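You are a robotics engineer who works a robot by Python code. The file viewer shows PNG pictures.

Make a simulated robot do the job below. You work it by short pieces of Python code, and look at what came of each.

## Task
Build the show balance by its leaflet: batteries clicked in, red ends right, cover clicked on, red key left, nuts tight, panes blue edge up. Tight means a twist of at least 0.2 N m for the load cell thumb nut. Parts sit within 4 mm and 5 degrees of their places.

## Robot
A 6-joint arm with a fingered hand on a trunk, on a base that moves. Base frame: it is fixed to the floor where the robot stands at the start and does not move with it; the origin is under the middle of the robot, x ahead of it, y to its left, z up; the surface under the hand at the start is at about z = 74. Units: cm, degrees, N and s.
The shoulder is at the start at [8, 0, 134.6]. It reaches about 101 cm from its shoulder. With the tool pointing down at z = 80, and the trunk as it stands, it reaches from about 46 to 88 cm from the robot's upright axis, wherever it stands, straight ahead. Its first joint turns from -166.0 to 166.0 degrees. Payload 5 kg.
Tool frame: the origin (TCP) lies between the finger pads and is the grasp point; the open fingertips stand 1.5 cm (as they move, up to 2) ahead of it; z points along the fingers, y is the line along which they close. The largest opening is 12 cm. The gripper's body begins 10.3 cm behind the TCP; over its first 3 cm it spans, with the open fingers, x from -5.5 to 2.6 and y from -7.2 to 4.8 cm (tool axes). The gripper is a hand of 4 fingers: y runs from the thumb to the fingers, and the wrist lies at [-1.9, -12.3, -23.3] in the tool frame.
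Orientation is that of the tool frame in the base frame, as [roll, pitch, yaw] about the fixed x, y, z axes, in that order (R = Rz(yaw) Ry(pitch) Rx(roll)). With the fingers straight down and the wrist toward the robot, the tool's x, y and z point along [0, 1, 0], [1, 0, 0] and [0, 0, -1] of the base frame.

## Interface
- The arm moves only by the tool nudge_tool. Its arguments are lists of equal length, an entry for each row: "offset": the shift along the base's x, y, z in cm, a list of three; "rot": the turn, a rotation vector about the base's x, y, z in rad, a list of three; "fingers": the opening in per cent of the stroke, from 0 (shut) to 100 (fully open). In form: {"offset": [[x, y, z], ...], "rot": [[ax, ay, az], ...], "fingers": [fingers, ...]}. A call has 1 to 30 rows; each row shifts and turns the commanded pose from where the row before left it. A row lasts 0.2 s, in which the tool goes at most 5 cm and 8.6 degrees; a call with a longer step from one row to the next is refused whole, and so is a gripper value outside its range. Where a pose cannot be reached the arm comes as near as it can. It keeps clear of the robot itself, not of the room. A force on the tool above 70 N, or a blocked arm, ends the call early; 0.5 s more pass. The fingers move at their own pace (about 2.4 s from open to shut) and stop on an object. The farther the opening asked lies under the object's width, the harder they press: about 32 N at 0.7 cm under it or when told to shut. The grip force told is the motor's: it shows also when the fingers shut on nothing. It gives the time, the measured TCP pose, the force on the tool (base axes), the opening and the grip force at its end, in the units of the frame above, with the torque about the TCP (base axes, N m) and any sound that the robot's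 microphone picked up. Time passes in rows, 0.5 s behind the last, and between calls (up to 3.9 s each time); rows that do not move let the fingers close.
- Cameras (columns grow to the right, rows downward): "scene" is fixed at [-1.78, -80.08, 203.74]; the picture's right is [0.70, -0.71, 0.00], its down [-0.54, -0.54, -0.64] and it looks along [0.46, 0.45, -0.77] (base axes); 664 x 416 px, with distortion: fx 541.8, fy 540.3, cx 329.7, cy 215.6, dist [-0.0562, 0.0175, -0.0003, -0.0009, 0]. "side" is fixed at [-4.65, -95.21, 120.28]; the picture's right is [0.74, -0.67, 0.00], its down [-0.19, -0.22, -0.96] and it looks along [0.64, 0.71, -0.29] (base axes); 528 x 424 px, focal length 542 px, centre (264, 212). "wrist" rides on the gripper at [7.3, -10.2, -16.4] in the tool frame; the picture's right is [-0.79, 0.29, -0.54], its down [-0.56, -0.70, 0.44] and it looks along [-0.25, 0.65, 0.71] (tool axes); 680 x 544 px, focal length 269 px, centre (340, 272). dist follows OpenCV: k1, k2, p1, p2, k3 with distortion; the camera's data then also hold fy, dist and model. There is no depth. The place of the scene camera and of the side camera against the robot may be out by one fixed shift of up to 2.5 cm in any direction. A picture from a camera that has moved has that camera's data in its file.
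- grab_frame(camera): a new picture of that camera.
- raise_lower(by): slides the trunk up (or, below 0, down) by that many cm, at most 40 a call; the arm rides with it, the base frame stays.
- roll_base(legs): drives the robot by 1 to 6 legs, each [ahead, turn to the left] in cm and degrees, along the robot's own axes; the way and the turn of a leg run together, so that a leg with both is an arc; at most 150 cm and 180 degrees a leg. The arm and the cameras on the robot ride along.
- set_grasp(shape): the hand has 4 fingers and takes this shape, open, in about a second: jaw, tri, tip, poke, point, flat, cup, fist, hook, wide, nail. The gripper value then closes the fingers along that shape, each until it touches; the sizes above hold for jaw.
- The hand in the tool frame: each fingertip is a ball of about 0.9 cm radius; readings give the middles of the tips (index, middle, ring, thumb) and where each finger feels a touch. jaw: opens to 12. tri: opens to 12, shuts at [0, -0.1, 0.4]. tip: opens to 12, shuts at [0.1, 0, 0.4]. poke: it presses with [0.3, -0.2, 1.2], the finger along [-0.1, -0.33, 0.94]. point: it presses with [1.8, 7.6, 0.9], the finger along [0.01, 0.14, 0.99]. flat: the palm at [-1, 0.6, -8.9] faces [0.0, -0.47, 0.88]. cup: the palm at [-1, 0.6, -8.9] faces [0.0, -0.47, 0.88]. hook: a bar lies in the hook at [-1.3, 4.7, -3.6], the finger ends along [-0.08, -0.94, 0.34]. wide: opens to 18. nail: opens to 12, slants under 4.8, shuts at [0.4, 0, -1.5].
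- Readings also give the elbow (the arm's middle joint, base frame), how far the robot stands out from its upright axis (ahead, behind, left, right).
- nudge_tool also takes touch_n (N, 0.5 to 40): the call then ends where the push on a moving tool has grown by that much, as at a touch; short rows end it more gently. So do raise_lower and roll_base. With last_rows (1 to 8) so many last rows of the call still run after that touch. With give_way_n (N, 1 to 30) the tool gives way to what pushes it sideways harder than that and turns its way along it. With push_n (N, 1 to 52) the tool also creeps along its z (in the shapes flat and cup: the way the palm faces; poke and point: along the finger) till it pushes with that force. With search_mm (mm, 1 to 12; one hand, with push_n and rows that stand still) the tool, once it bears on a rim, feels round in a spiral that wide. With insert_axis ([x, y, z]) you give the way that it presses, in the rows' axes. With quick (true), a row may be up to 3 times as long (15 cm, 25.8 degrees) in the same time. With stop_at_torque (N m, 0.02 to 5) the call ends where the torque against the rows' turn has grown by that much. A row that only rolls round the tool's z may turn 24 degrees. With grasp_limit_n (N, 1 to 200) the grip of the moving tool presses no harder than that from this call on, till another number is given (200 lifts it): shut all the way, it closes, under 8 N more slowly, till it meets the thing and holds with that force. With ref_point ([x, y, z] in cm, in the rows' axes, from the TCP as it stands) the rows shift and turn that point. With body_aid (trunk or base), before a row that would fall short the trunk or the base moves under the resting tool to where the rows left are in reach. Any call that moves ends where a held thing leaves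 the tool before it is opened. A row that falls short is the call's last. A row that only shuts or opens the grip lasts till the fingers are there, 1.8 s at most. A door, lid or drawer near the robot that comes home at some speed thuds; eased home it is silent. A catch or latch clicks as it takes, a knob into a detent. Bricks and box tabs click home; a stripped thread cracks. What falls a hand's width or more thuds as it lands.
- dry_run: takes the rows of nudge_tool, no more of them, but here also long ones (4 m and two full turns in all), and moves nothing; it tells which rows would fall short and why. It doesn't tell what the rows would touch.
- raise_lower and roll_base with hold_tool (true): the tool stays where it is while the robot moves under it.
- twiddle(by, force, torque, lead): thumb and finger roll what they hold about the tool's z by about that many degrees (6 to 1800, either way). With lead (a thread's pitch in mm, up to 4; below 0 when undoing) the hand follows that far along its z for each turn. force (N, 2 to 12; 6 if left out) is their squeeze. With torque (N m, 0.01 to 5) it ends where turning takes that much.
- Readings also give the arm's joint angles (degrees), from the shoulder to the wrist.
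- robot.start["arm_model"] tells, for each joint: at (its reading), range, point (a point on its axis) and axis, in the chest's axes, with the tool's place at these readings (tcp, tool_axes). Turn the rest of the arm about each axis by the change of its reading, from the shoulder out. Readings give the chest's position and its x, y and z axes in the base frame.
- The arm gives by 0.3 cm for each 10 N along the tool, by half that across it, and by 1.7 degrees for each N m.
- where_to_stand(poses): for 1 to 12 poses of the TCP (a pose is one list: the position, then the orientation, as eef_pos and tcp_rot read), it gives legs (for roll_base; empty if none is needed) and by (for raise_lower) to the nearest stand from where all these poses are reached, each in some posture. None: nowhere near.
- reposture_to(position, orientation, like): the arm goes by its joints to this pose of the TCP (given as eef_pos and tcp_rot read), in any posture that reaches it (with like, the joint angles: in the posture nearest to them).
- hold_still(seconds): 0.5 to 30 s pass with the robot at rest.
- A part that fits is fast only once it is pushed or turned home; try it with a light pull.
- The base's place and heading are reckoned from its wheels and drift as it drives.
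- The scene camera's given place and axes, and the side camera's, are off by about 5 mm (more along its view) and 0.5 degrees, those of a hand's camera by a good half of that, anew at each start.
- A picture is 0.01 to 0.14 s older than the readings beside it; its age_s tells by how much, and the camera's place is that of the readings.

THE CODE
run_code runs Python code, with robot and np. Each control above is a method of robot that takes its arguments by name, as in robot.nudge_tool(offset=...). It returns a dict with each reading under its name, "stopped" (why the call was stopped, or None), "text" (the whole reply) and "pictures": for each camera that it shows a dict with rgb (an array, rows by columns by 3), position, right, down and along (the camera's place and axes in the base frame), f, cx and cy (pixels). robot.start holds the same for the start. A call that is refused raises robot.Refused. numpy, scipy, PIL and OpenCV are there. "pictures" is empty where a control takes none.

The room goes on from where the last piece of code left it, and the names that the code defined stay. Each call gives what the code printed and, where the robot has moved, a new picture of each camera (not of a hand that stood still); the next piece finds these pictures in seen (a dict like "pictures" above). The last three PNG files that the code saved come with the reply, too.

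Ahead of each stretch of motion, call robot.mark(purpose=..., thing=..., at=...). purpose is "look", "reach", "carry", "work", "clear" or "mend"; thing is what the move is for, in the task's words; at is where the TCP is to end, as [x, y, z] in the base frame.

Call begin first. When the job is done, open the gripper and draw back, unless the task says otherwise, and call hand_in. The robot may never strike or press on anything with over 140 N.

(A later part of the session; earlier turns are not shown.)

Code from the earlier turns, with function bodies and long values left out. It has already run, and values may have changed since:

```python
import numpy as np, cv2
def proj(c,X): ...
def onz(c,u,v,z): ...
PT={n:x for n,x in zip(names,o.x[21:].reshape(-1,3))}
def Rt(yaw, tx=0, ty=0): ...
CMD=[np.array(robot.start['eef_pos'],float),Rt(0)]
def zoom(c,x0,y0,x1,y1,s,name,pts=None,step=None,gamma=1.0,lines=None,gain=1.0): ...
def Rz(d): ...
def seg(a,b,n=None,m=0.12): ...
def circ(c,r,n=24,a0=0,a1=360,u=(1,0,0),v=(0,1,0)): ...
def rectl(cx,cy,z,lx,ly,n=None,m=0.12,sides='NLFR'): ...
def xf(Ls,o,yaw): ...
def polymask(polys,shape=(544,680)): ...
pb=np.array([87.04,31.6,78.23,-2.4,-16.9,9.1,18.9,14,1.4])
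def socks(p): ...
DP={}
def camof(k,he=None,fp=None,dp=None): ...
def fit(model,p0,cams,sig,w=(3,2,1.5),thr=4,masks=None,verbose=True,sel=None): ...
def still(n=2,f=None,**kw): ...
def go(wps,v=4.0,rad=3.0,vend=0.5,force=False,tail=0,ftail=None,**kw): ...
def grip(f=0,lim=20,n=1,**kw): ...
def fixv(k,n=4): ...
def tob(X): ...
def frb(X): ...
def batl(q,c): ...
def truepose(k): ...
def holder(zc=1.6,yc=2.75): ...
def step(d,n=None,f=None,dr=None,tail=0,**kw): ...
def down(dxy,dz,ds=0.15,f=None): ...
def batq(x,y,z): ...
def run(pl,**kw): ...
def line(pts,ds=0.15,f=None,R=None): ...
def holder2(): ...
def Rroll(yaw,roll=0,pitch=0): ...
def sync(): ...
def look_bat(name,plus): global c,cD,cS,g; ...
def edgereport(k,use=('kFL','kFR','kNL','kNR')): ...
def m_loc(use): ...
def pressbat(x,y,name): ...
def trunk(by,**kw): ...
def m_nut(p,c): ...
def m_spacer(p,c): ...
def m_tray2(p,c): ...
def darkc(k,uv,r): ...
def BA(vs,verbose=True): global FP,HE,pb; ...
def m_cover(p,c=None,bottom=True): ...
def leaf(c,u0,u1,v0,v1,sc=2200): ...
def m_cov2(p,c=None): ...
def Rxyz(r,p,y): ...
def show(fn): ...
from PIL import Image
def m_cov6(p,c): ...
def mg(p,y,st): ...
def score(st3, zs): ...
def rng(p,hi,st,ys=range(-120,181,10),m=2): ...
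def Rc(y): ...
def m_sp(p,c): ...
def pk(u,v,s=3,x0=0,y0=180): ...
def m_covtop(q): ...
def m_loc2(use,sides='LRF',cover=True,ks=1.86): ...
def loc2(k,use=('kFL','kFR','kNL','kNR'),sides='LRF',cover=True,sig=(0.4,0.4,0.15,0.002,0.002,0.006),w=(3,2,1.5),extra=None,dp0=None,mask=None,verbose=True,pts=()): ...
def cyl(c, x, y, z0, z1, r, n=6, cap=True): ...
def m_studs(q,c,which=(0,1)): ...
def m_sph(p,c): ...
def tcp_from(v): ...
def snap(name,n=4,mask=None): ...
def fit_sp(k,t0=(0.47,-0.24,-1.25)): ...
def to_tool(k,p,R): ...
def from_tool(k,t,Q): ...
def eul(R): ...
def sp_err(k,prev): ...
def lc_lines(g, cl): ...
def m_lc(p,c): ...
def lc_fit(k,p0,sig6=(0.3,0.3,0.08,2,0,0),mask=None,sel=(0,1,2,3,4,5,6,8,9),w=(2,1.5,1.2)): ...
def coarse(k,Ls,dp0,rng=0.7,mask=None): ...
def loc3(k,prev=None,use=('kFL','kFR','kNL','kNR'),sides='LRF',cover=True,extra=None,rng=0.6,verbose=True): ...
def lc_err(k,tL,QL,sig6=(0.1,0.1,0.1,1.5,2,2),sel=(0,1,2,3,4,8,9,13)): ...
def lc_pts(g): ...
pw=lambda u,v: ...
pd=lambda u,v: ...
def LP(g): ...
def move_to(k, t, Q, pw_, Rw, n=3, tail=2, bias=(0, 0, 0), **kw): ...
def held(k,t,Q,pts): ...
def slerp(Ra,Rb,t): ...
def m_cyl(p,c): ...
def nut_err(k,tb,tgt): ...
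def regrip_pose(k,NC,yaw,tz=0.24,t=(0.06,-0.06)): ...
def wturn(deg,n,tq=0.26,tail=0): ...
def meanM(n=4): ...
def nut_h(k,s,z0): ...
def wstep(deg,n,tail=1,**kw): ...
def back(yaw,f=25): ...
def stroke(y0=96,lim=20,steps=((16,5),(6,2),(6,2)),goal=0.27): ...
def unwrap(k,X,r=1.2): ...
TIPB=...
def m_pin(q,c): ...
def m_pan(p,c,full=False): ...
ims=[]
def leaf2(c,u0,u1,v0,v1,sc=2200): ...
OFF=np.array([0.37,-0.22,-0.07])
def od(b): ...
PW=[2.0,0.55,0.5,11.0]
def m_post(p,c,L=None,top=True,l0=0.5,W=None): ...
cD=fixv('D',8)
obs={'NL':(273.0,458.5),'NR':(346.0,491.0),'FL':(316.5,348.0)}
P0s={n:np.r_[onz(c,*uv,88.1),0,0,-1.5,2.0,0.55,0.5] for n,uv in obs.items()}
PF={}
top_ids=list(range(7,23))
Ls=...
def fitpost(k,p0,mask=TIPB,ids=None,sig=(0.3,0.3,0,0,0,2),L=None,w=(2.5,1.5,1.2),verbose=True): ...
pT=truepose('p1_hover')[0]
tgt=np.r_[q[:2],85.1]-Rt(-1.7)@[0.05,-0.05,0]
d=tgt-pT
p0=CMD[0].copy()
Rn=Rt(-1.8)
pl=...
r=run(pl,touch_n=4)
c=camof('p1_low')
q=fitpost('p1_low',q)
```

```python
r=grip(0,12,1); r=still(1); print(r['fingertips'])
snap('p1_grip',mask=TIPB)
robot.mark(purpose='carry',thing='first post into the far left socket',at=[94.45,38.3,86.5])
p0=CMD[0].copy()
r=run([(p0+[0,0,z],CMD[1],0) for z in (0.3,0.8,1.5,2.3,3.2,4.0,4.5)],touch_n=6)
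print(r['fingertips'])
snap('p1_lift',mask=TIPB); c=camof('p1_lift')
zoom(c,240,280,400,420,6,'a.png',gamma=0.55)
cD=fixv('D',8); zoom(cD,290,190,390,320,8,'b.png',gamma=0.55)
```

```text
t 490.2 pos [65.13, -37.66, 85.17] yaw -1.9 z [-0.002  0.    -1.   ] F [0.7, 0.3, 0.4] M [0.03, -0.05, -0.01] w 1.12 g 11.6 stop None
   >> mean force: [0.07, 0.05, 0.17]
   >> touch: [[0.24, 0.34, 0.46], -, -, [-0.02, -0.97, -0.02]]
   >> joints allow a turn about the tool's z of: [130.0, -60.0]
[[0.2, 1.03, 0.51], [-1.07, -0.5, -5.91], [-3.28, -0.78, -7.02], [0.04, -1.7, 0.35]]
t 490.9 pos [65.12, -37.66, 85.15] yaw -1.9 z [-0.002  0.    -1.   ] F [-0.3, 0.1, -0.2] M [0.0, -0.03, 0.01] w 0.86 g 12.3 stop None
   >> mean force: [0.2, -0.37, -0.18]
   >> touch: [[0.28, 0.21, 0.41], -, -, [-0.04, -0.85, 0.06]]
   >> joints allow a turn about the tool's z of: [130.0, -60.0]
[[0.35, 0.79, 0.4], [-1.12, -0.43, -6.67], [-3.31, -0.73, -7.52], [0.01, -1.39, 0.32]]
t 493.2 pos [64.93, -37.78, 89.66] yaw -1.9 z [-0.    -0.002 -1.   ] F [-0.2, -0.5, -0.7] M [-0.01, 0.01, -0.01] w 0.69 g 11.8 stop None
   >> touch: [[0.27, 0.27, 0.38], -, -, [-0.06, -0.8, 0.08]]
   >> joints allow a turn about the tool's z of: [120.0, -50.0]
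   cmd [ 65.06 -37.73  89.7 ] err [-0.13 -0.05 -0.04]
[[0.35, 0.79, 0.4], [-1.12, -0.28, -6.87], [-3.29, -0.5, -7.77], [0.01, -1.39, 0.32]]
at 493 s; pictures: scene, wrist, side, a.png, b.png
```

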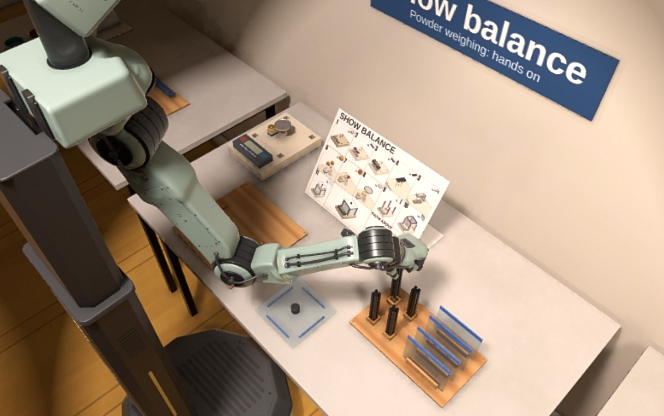

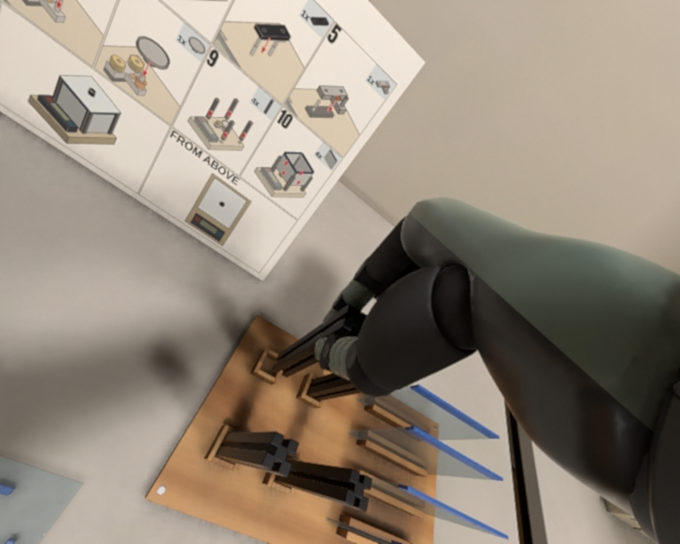

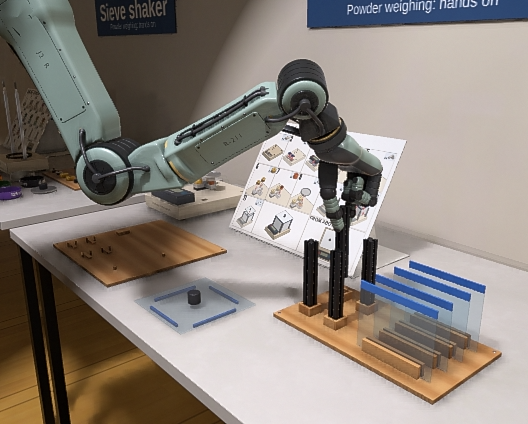

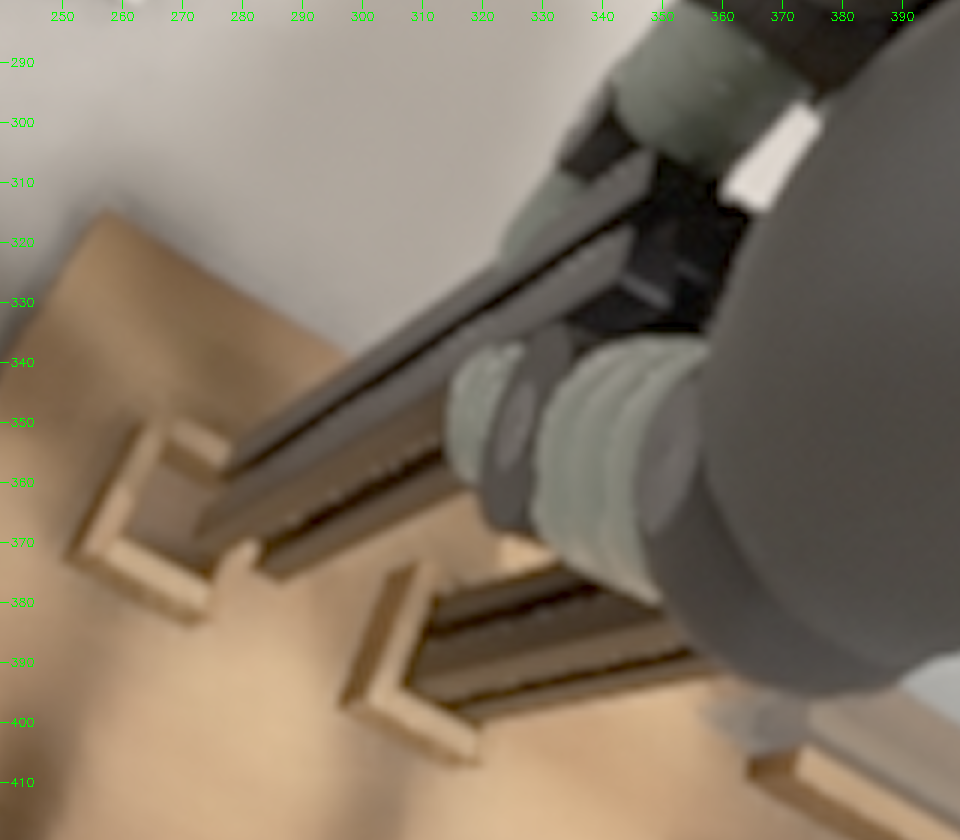

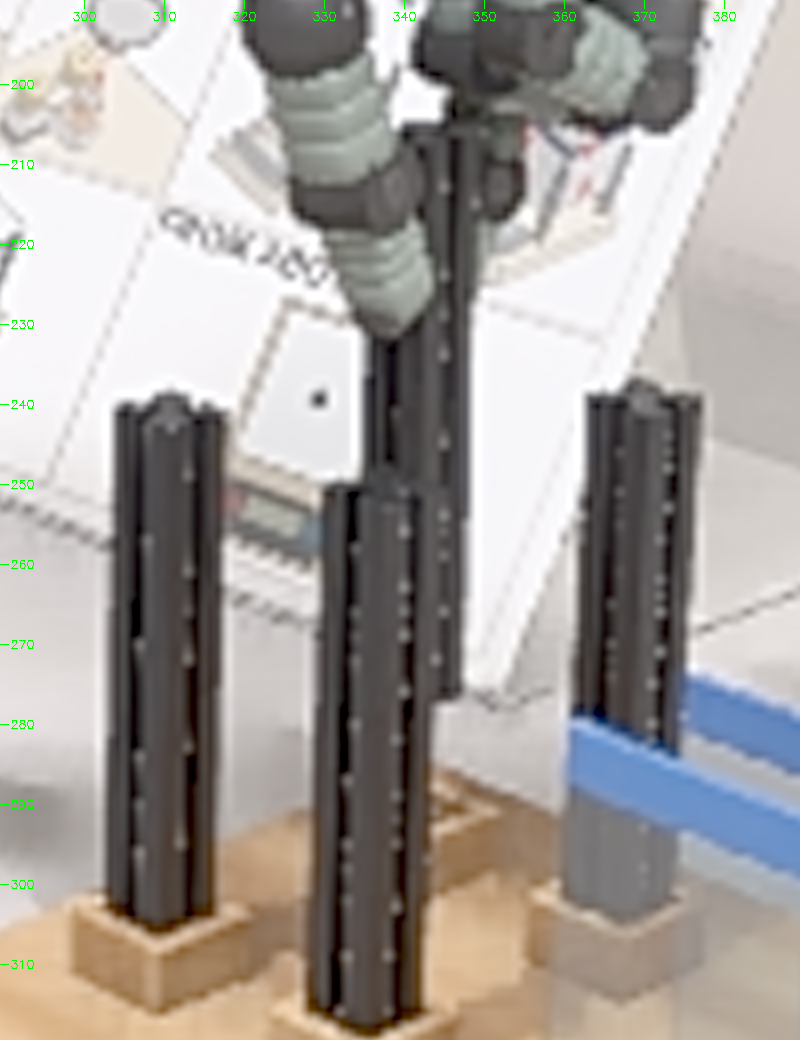

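```python
c=camof('p1_lift'); pT,RT_=truepose('p1_lift')
POM=polymask([[(314,345),(322,334),(358,332),(362,315),(375,297),(400,240),(420,190),(680,200),(680,544),(560,544),(470,420),(385,400),(340,380),(316,364)],[(321,322),(340,296),(345,280),(400,200),(420,260),(375,297),(360,310),(349,302),(324,322)]])
def m_post2(p,c):
    # p: top centre, rx, ry, yaw, L, w
    x,y,z,rx,ry,yaw,L,w=p; g,d=PW[1],PW[2]
    Ls=m_post([x,y,z,rx,ry,yaw,w,g,d],c,L=L-0.3)
    R=Rxyz(rx,ry,yaw); cl=(c['position']-[x,y,z])@R; h=w/2; sx=np.sign(cl[0]); sy=np.sign(cl[1])
    B=[seg([sx*h,sy*h,-L],[sx*h,sy*g/2,-L],3,0.25),seg([sx*h,-sy*h,-L],[sx*h,-sy*g/2,-L],3,0.25),seg([sx*h,sy*h,-L],[sx*g/2,sy*h,-L],3,0.25),seg([-sx*h,sy*h,-L],[-sx*g/2,sy*h,-L],3,0.25)]
    return Ls+[l@R.T+[x,y,z] for l in B]
bot_ids=[23,24,25,26]
q=fit(m_post2,np.r_[pT+RT_@[0.15,-0.3,-2.75],0,0,-2,13.1,1.71],[c],[0.3,0.3,0.15,2,2,3,0.3,0.1],w=(3,2,1.5,1.2),masks=[POM],sel=[[0,1,2,3,4,5,6]+bot_ids+[11,12]])
print(to_tool('p1_lift',q[:3],np.eye(3))[0])
zoom(c,260,290,380,390,8,'a.png',gamma=0.55,lines=m_post2(q,c))
ims=[]
for k,n in (('pan_in2','kNL'),('bu_in3','kNL'),('bu_in3','kFL'),('bu_in3','kNR'),('n1_on','kNR'),('n2_on','kFL')):
    cc=camof(k); X=socks(pb)[n]; u=proj(cc,X)[0]
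    ims.append(zoom(cc,u[0]-32,u[1]-32,u[0]+32,u[1]+32,7,None,gamma=0.6,lines=xf(rectl(0,0,0,1.71,1.71,n=3,m=0.35),X,pb[3])))
Image.fromarray(np.vstack([np.hstack([i[:440,:440] for i in ims[:3]]),np.hstack([i[:440,:440] for i in ims[3:]])])).save('b.png')
```

```text
Traceback (most recent call last):
  File "code191", line 12, in <module>
    q=fit(m_post2,np.r_[pT+RT_@[0.15,-0.3,-2.75],0,0,-2,13.1,1.71],[c],[0.3,0.3,0.15,2,2,3,0.3,0.1],w=(3,2,1.5,1.2),masks=[POM],sel=[[0,1,2,3,4,5,6]+bot_ids+[11,12]])
  File "code18", line 87, in fit
    s=least_squares(f,p[free],loss='soft_l1',x_scale='jac'); p[free]=s.x
  File "code18", line 86, in f
    return np.concatenate([eres(c,model(q,c),o_)/0.4 for c,o_ in zip(cams,obs)]+[((q-p0)[free])/sig[free]])
                           ~~~~^^^^^^^^^^^^^^^^^
  File "code17", line 36, in eres
    p=proj(c,np.vstack(Ls)[ob[:,0].astype(int)]); return (p*ob[:,1:3]).sum(1)-ob[:,3]
             ~~~~~~~~~~~~~^^^^^^^^^^^^^^^^^^^^^
IndexError: index 172 is out of bounds for axis 0 with size 172
at 493 s; pictures: none, as the robot has not moved
```

```python
def m_post(p,c,L=None,top=True,l0=0.5,n=16,s=None):
    x,y,z,rx,ry,yaw=p[:6]; w,g,d=(p[6:9] if len(p)>6 else PW[:3]); L=PW[3] if L is None else L
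    R=Rxyz(rx,ry,yaw); cl=(c['position']-[x,y,z])@R; h=w/2; Ls=[]
    V=lambda a,b: np.linspace([a,b,-l0],[a,b,-L],n)
    sx=np.sign(cl[0]); sy=np.sign(cl[1])
    Ls+=[V(sx*h,-sy*h),V(-sx*h,sy*h),V(sx*h,sy*h),V(sx*h,sy*g/2),V(sx*g/2,sy*h),V(sx*h,-sy*g/2),V(-sx*g/2,sy*h)]
    for k in range(4):
        Q=Rz(90*k)
        for a,b in (((h,g/2),(h,h)),((h,h),(g/2,h)),((g/2,h),(g/2,h-d)),((h-d,g/2),(h,g/2))):
            Ls.append(seg([*a,0],[*b,0],3,0.25)@Q.T)
    return [l@R.T+[x,y,z] for l in Ls]
q=fit(m_post2,np.r_[pT+RT_@[0.15,-0.3,-2.75],0,0,-2,13.1,1.71],[c],[0.3,0.3,0.15,2,2,3,0.3,0.1],w=(3,2,1.5,1.2),masks=[POM],sel=[[0,1,2,3,4,5,6]+bot_ids+[11,12]])
print(to_tool('p1_lift',q[:3],np.eye(3))[0])
zoom(c,260,290,380,390,8,'a.png',gamma=0.55,lines=m_post2(q,c))
ims=[]
for k,n in (('pan_in2','kNL'),('bu_in3','kNL'),('bu_in3','kFL'),('bu_in3','kNR'),('n1_on','kNR'),('n2_on','kFL')):
    cc=camof(k); X=socks(pb)[n]; u=proj(cc,X)[0]
    ims.append(zoom(cc,u[0]-32,u[1]-32,u[0]+32,u[1]+32,7,None,gamma=0.6,lines=xf(rectl(0,0,0,1.71,1.71,n=3,m=0.35),X,pb[3])))
Image.fromarray(np.vstack([np.hstack([i[:440,:440] for i in ims[:3]]),np.hstack([i[:440,:440] for i in ims[3:]])])).save('b.png')
```

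```text
fit [ 64.657 -37.632  92.418  -2.009  -0.508  -6.094  13.177   1.803] sd [0.095 0.08  0.144 0.294 0.529 0.94  0.297 0.027] n [65] med [0.35]
[ 0.02855874 -0.18537422 -2.78730766]
at 493 s; pictures: a.png, b.png
```

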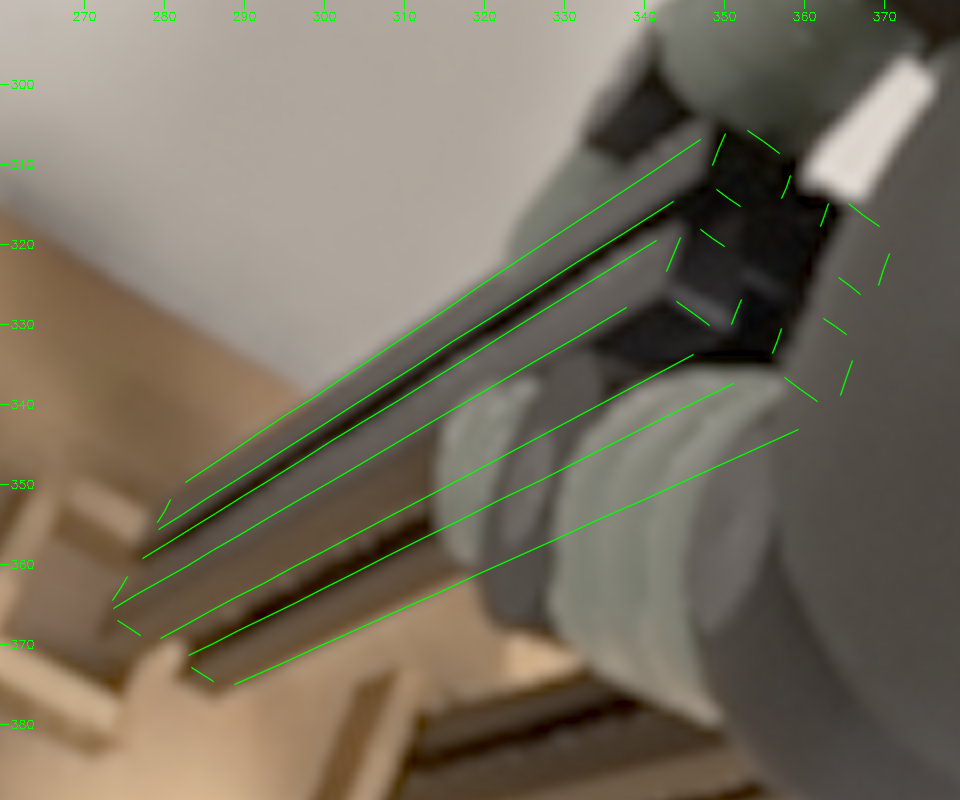

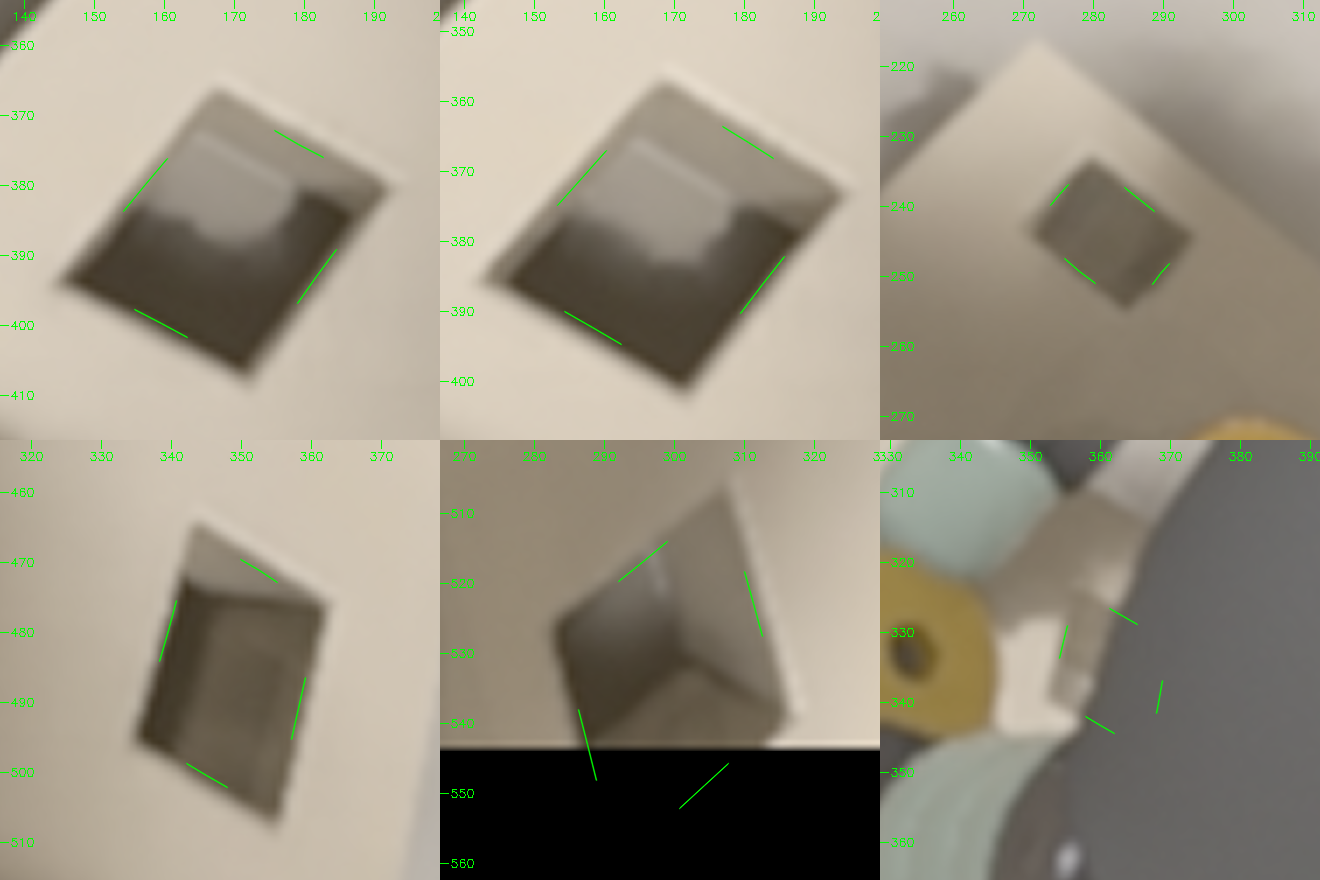

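```python
SK={n:X for n,X in socks(pb).items()}; print({n:tob(X).round(2).tolist() for n,X in SK.items()})
tg=SK['kFL']-OFF; tg[2]=89.7; tg[:2]+=[0.2,0.0]
r=go([(np.array([66,-24,92.0]),Rt(-2),0),(np.array([71,15,96.0]),Rt(-2.5),0),(np.array([tg[0]-1.2,tg[1]-1.2,96.0]),Rt(-2.9),0),(tg,Rt(-2.9),0)],v=4.2,rad=5,tail=2,grasp_limit_n=9)
print(r['fingertips'])
POB=np.maximum(POM,polymask([[(270,368),(277,350),(345,300),(370,315),(362,345),(288,380)]]))
snap('p1_over',mask=POB); c=camof('p1_over')
zoom(c,230,270,400,420,6,'a.png',gamma=0.6)
```

```text
{'kFL': [7.0, 7.0, 0.0], 'kFR': [7.0, -7.0, 0.0], 'kNR': [-7.0, -7.0, 0.0], 'kNL': [-7.0, 7.0, 0.0]}
rows 27 min margin 7.9 at 24; every row is in reach
t 498.9 pos [94.59, 38.33, 89.81] yaw -2.9 z [ 0.002  0.003 -1.   ] F [-0.2, 0.1, -0.1] M [-0.01, 0.01, 0.02] w 0.73 g 8.9 stop None
   >> mean force: [0.14, -0.5, -0.59]
   >> touch: [[0.17, 0.26, 0.34], -, -, [0.03, -0.71, -0.01]]
   >> joints allow a turn about the tool's z of: [20.0, -70.0]
   cmd [94.66 38.27 89.7 ] err [-0.07  0.06  0.11]
[[0.35, 0.79, 0.4], [-1.12, -0.28, -6.87], [-3.29, -0.5, -7.77], [0.09, -1.44, 0.26]]
at 499 s; pictures: scene, wrist, side, a.png
```

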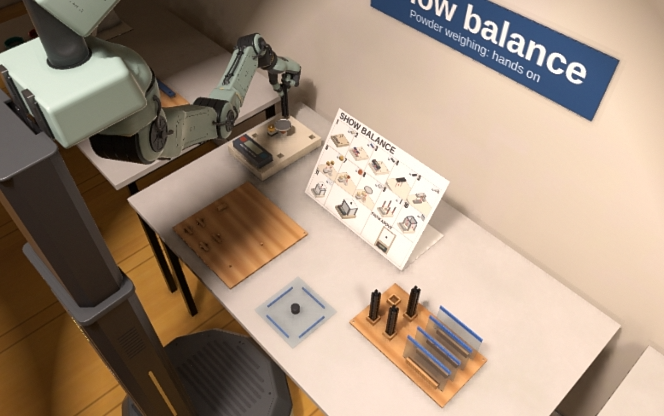

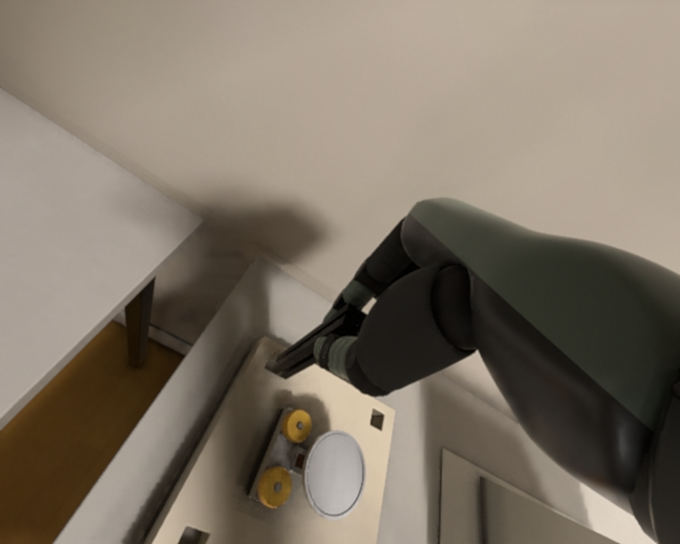

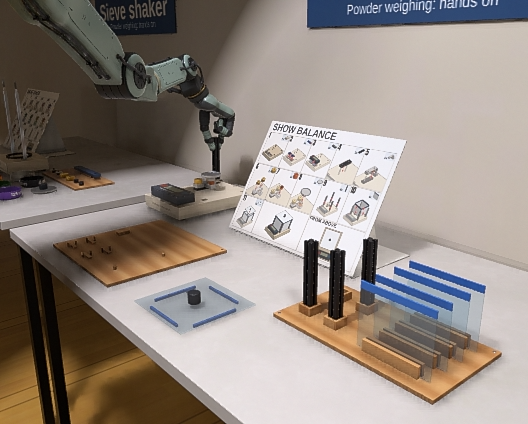

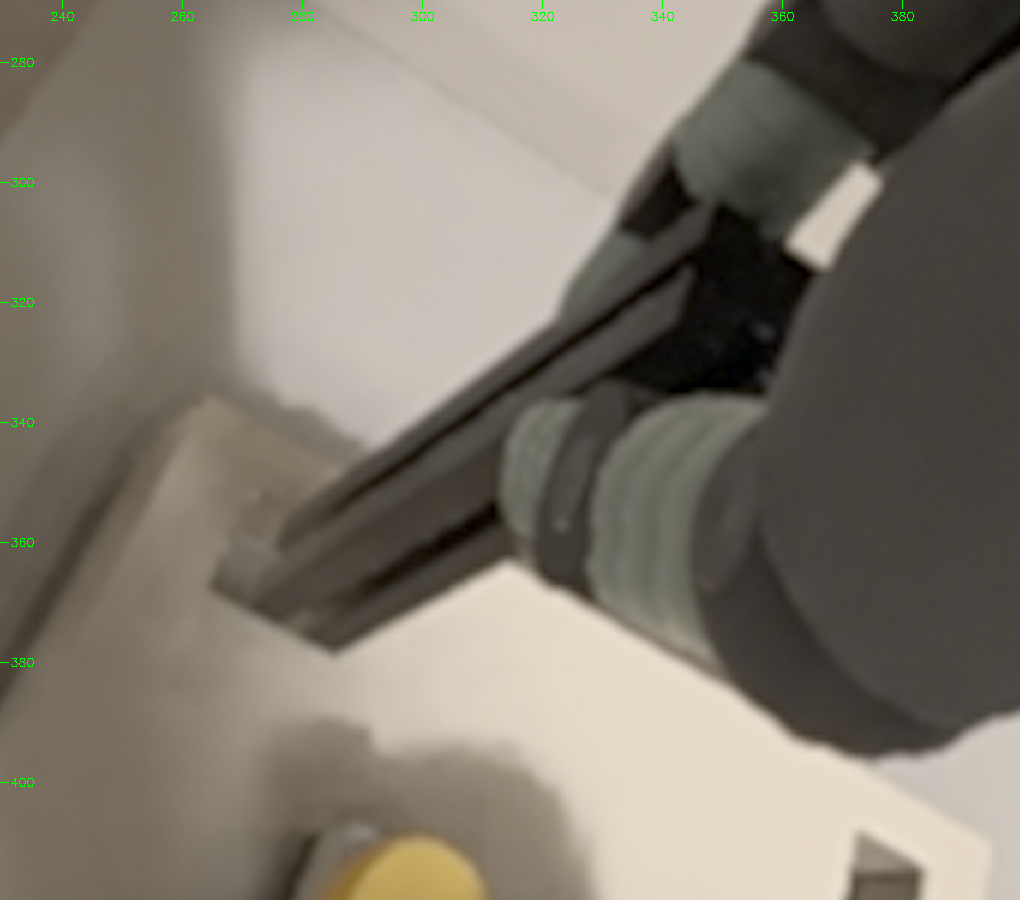

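```python
PANP=np.r_[frb([0.09,-0.04,5.2]),0,0,2.9,0.56]
ex=lambda k:[m_pan(PANP,camof(k))[i] for i in (0,2)]
loc3('p1_over',[0.37,-0.2,-0.07,-0.004,-0.002,-0.005],use=('kFR','kNL'),cover=False,rng=0.5)
loc2('p1_over',('kFR','kNL'),'LRF',False,sig=(0.2,0.2,0.15,0.002,0.002,0.004),w=(1.5,1.2),extra=ex('p1_over'),dp0=DP['p1_over'])
c=camof('p1_over'); pT,RT_=truepose('p1_over')
def sideD(n=10):
    d=fixv('D',n); d['cx']-=0.2; d['cy']-=0.35; return d
cD=sideD()
DM=polymask([[(190,100),(240,100),(240,139),(190,139)],[(190,170),(240,170),(240,200),(190,200)]],(424,528))
q=fit(m_post2,np.r_[pT+RT_@[0.1,-0.25,-2.78],-2,-0.5,-4,13.2,1.75],[c,cD],[0.3,0.3,0.05,2,2,3,0.1,0.1],w=(3,2,1.5,1.2),masks=[POM,DM],sel=[[0,1,3,4,5,6]+[11,12],[0,1]])
print(to_tool('p1_over',q[:3],np.eye(3))[0])
zoom(c,240,290,420,530,4.5,'a.png',gamma=0.6,lines=m_post2(q,c)+m_loc2(('kFL','kFR','kNL'),'LRF',False)+ex('p1_over'))
zoom(cD,190,120,240,195,14,'b.png',gamma=0.6,lines=m_post2(q,cD)[:2]+m_pan(PANP,cD)[:1])
```

```text
loc p1_over [ 0.349 -0.288  0.021] [-0.24 -0.05 -0.34] sd [0.038 0.023 0.038] n 70 med 0.11
loc p1_over [ 0.343 -0.281  0.026] [-0.26 -0.06 -0.35] sd [0.023 0.022 0.035] n 99 med 0.20
fit [94.911 38.262 92.551 -2.036  2.717 -4.576 13.2    1.725] sd [0.044 0.031 0.057 0.206 0.387 0.885 0.1   0.015] n [64, 22] med [0.26, 0.07]
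[ 0.19728869 -0.01305655 -2.81043999]
at 499 s; pictures: a.png, b.png
```

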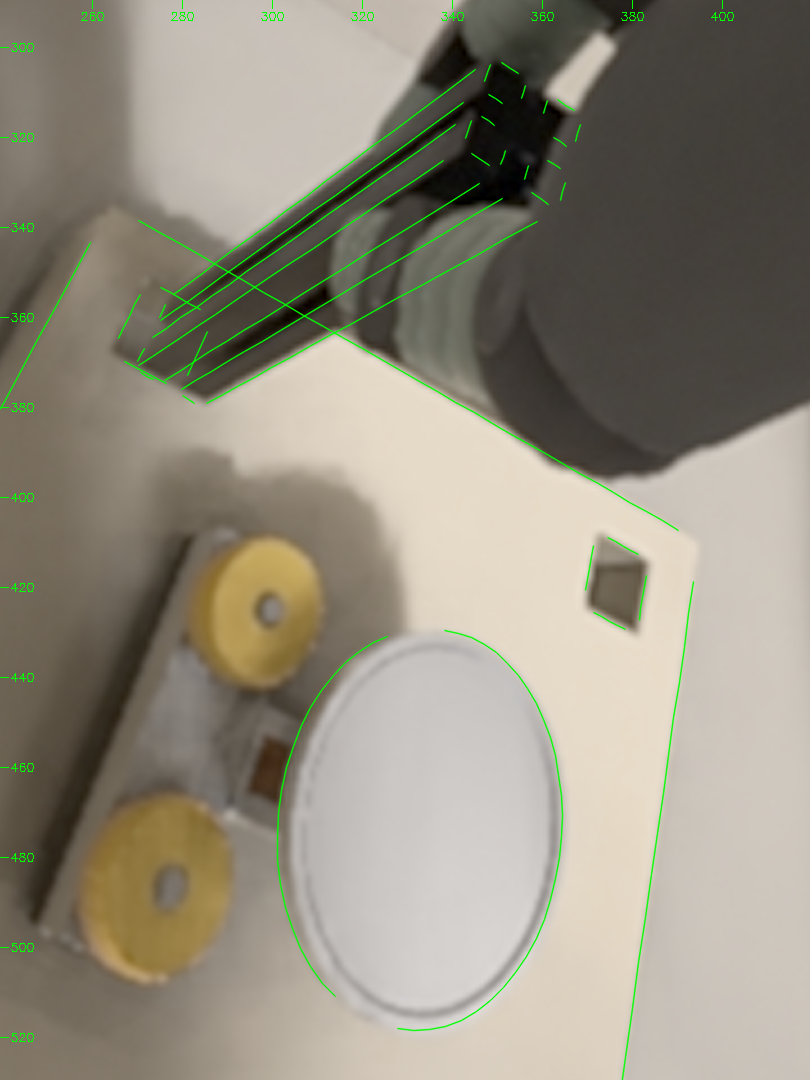

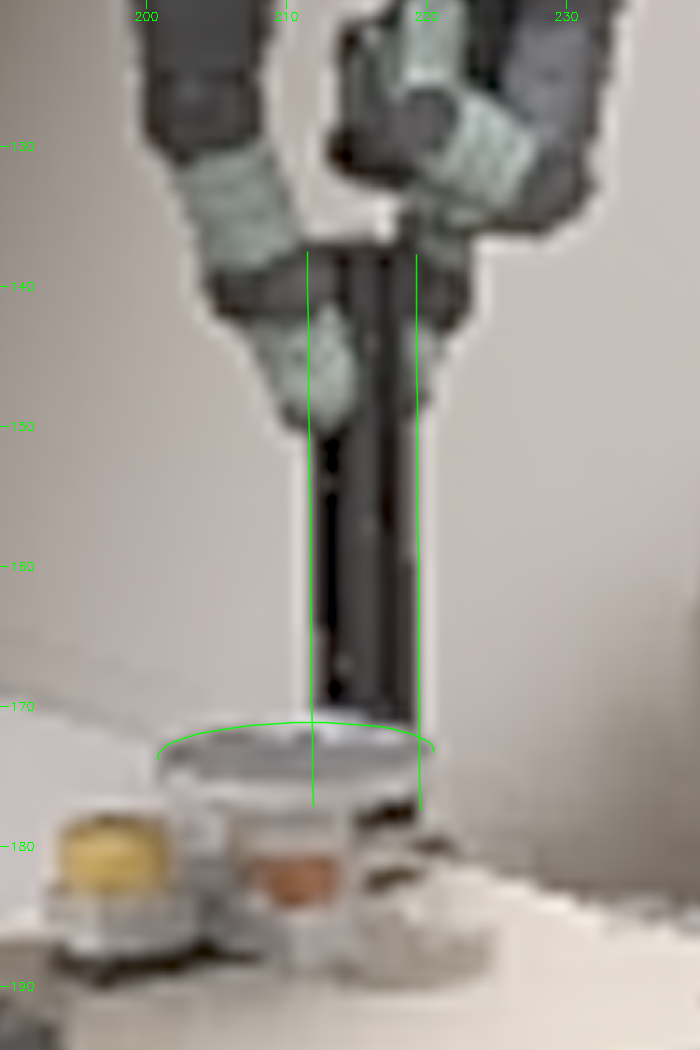

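```python
DM=polymask([[(190,100),(240,100),(240,151),(190,151)],[(190,169),(240,169),(240,200),(190,200)]],(424,528))
cD=sideD(24)
q=fit(m_post2,q,[c,cD],[0.3,0.3,0.05,2,2,3,0.3,0.1],w=(2,1.5,1.2),masks=[POM,DM],sel=[[0,1,3,4,5,6]+[11,12,24,26],[0,1]])
print(to_tool('p1_over',q[:3],np.eye(3))[0])
zoom(c,260,295,375,390,9,'a.png',gamma=0.5,lines=m_post2(q,c))
zoom(c,260,295,375,390,9,'b.png',gamma=0.5,gain=1.6)
```

```text
fit [94.904 38.272 92.572 -2.085  2.615 -4.197 12.989  1.725] sd [0.044 0.03  0.052 0.191 0.357 0.814 0.158 0.015] n [68, 14] med [0.27, 0.05]
[ 0.20667094 -0.01991078 -2.83179059]
at 499 s; pictures: a.png, b.png
```

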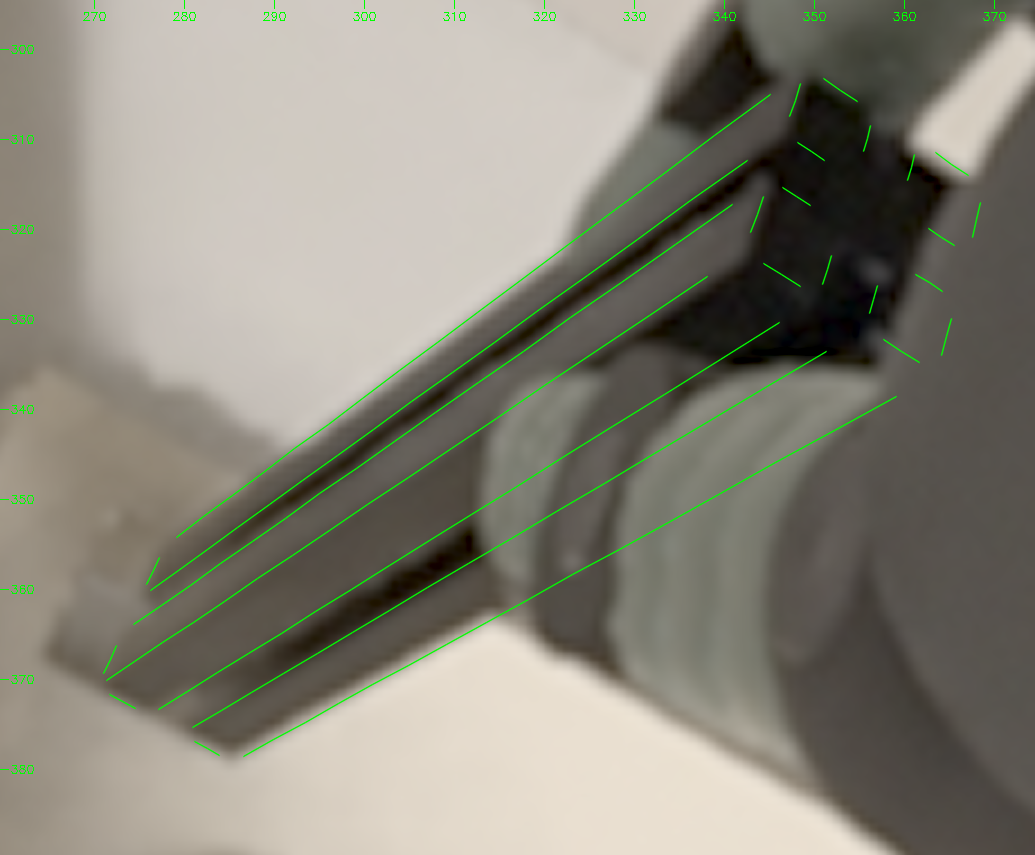

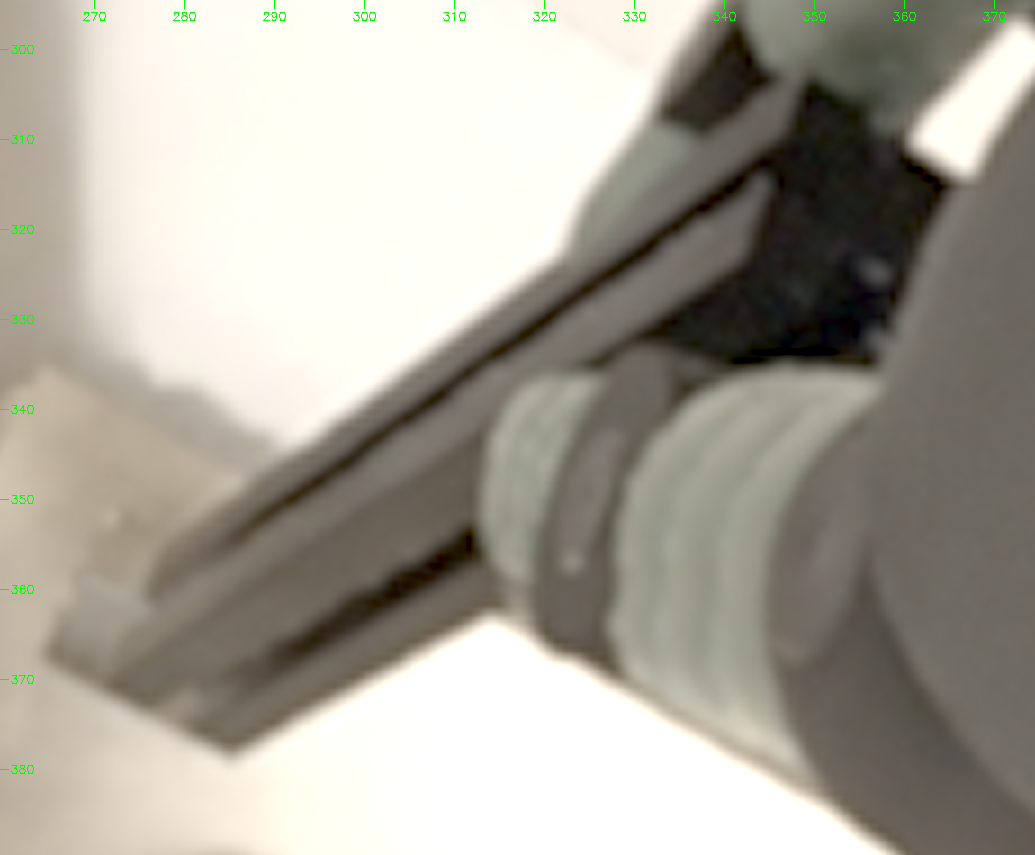

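```python
def postframe(k,q):
    R=Rxyz(*q[3:6]); return to_tool(k,q[:3]+R@[0,0,-q[6]],R)
def reg(k,prev,use,cover=False,rng=0.4,pan=True,extra=None):
    loc3(k,prev,use=use,cover=cover,rng=rng,verbose=False)
    return loc2(k,use,'LRF',cover,sig=(0.2,0.2,0.15,0.002,0.002,0.004),w=(1.5,1.2),extra=(ex(k) if pan else [])+(extra or []),dp0=DP[k])
def refit(k,t,Q,sock,DMk,sig=(0.15,0.15,0.03,1,1,2,0,0),ids=[0,1,3,4,5,6,11,12,24,26],L=13.0,w=1.725,show=True,name='a.png'):
    c=camof(k); cD=sideD(16); pB,RB=from_tool(k,t,Q); p0=np.r_[pB+RB@[0,0,L],eul(RB),L,w]
    q=fit(m_post2,p0,[c,cD],sig,w=(2,1.5,1.2),masks=[POM,DMk],sel=[ids,[0,1]])
    t2,Q2=postframe(k,q); pB,RB=from_tool(k,t2,Q2); print('foot-socket (base axes)',((pB-SK[sock])@Rz(pb[3])).round(3),'tilt',q[3:5].round(2),'dyaw %.2f'%(q[5]-pb[3]),'t',t2.round(2))
    if show:
        A=zoom(c,255,295,375,395,7,None,gamma=0.55,lines=m_post2(q,c)+xf(rectl(0,0,0,1.86,1.86,n=3,m=0.1),SK[sock],pb[3]))
        u=proj(cD,q[:3])[0]; B=zoom(cD,u[0]-15,u[1]-10,u[0]+15,u[1]+60,10,None,gamma=0.6,lines=m_post2(q,cD)[:2])
        Image.fromarray(np.hstack([A,B[:700]])).save(name)
    return q,t2,Q2
print(eul(Rxyz(1,2,3)))
tB,QB=postframe('p1_over',q)
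r=move_to('p1_over',tB,QB,SK['kFL']+[0,0,0.4],Rz(pb[3]),n=4,tail=2)
snap('p1_near',mask=POB); reg('p1_near','p1_over',('kFR','kNL'))
DM=polymask([[(190,100),(240,100),(240,155),(190,155)],[(190,169),(240,169),(240,200),(190,200)]],(424,528))
q,tB,QB=refit('p1_near',tB,QB,'kFL',DM)
```

```text
[1. 2. 3.]
move [ 0.068 -0.121 -1.189] [ 1.92 -2.74  1.26]
t 500.2 pos [94.63, 38.11, 88.35] yaw -1.9 z [ 0.045  0.037 -0.998] F [-0.6, 0.1, -1.0] M [-0.04, -0.02, 0.0] w 0.73 g 8.8 stop None
   >> mean force: [-0.13, 0.01, -0.69]
   >> touch: [[0.19, 0.3, 0.25], -, -, [0.11, -0.69, 0.05]]
   >> joints allow a turn about the tool's z of: [30.0, -70.0]
   cmd [94.73 38.15 88.51] err [-0.1  -0.04 -0.16]
loc p1_near [ 0.245 -0.106  0.056] [-0.02 -0.03 -0.05] sd [0.035 0.034 0.041] n 91 med 0.20
fit [94.854 38.076 91.267  0.305  0.912 -4.013 13.     1.725] sd [0.053 0.03  0.064 0.111 0.23  0.704 0.    0.   ] n [65, 10] med [0.17, 0.47]
foot-socket (base axes) [-0.186  0.096  0.274] tilt [0.31 0.91] dyaw -1.12 t [-0.25 -0.74 10.18]
at 500 s; pictures: scene, wrist, side, a.png
```

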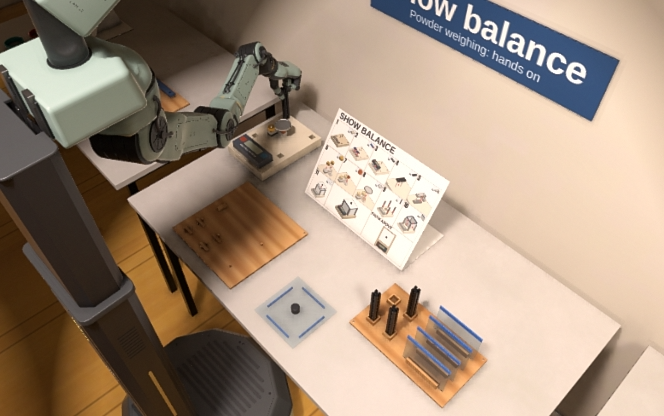

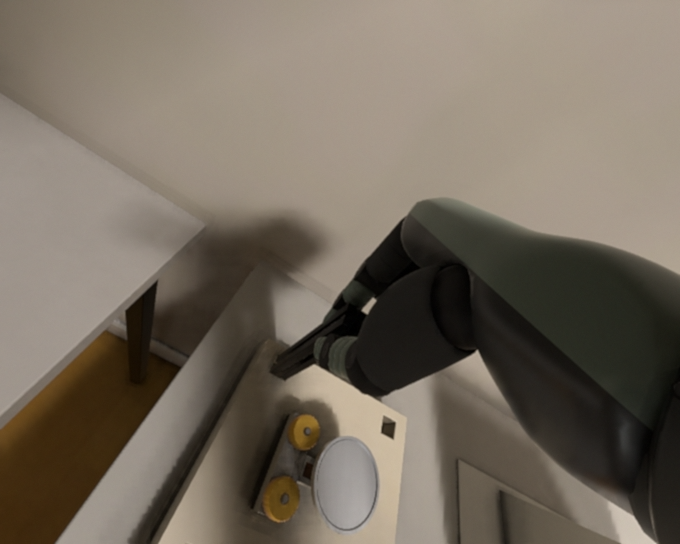

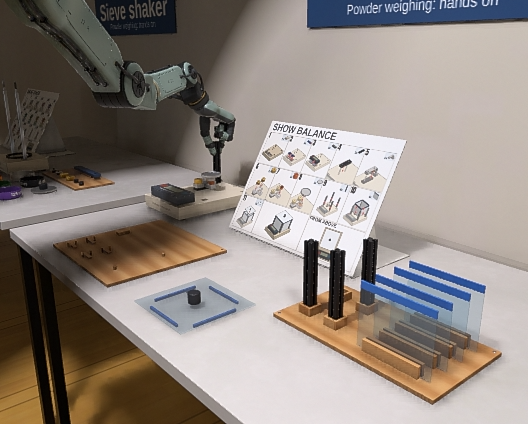

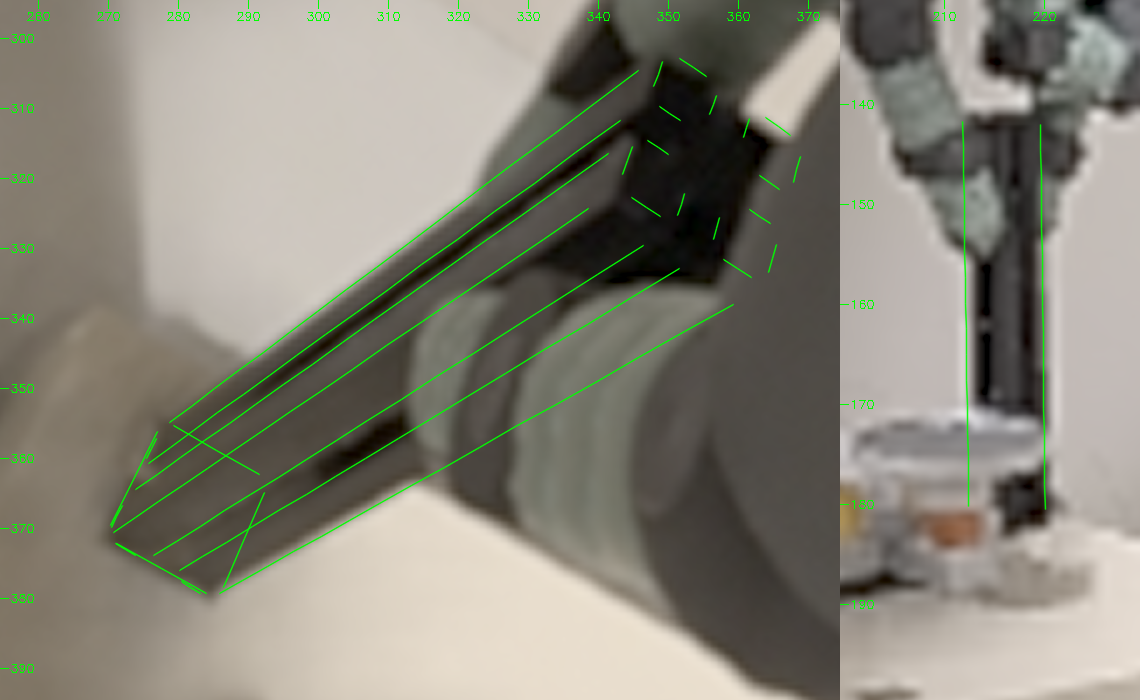

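```python
cD=sideD(30)
NUTS=[frb([-2.17,3.61,3.31]),frb([2.23,3.61,3.31])]
def m_ref(p,c):
    c2=dict(c); Ls=[]
    Ls+=cyl(c,*NUTS[0][:2],NUTS[0][2]-1.1,NUTS[0][2]-0.3,1.2,4)[0]
    Ls+=[circ(PANP[:3]-[0,0,0.3],2.9,5,a0,a0+16) for a0 in (135,-44)]
    return Ls
zoom(cD,188,150,232,195,22,'b.png',gamma=0.7,lines=m_ref(None,cD)+m_post2(q,cD)[:2]+xf(rectl(0,0,0,1.86,1.86,n=3,m=0.0),SK['kFL'],pb[3])+xf(rectl(0,0,0,1.86,1.86,n=3,m=0.0),SK['kFR'],pb[3]))
g=cD['f32'].mean(2)
for v in (158,161,164,167): print(v,g[v,209:225].round(0))
print([proj(cD,L)[[7,9,11]].round(2).tolist() for L in m_post2(q,cD)[:2]])
q,tB2,QB2=refit('p1_near',*postframe('p1_over',np.array([94.904,38.272,92.572,-2.085,2.615,-4.197,12.989,1.725])),'kFL',DM,ids=[0,1,3,4,5,6],sig=(0.3,0.3,0.03,1,1,2,0,0))
```

```text
158 [151. 152. 158. 160.  42.   0.  17.  29.  27.  10.  30. 110. 168. 157.
 155. 156.]
161 [153. 151. 156. 159.  40.   1.  18.  30.  31.   4.  22.  79. 171. 157.
 155. 155.]
164 [152. 152. 155. 177.  48.   0.  16.  27.  35.   3.  22.  80. 171. 157.
 154. 155.]
167 [151. 151. 156. 179.  48.   0.  17.  25.  28.  11.  14.  51. 176. 157.
 154. 155.]
[[[212.07, 159.83], [212.15, 164.96], [212.23, 170.05]], [[219.77, 160.11], [219.83, 165.24], [219.89, 170.35]]]
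fit [94.857 38.083 91.322 -0.169  0.136 -2.969 13.     1.725] sd [0.093 0.057 0.03  0.391 0.675 0.785 0.    0.   ] n [57, 10] med [0.18, 0.14]
foot-socket (base axes) [-0.009 -0.008  0.327] tilt [-0.17  0.14] dyaw -0.08 t [-0.35 -0.57 10.13]
at 500 s; pictures: b.png, a.png
```

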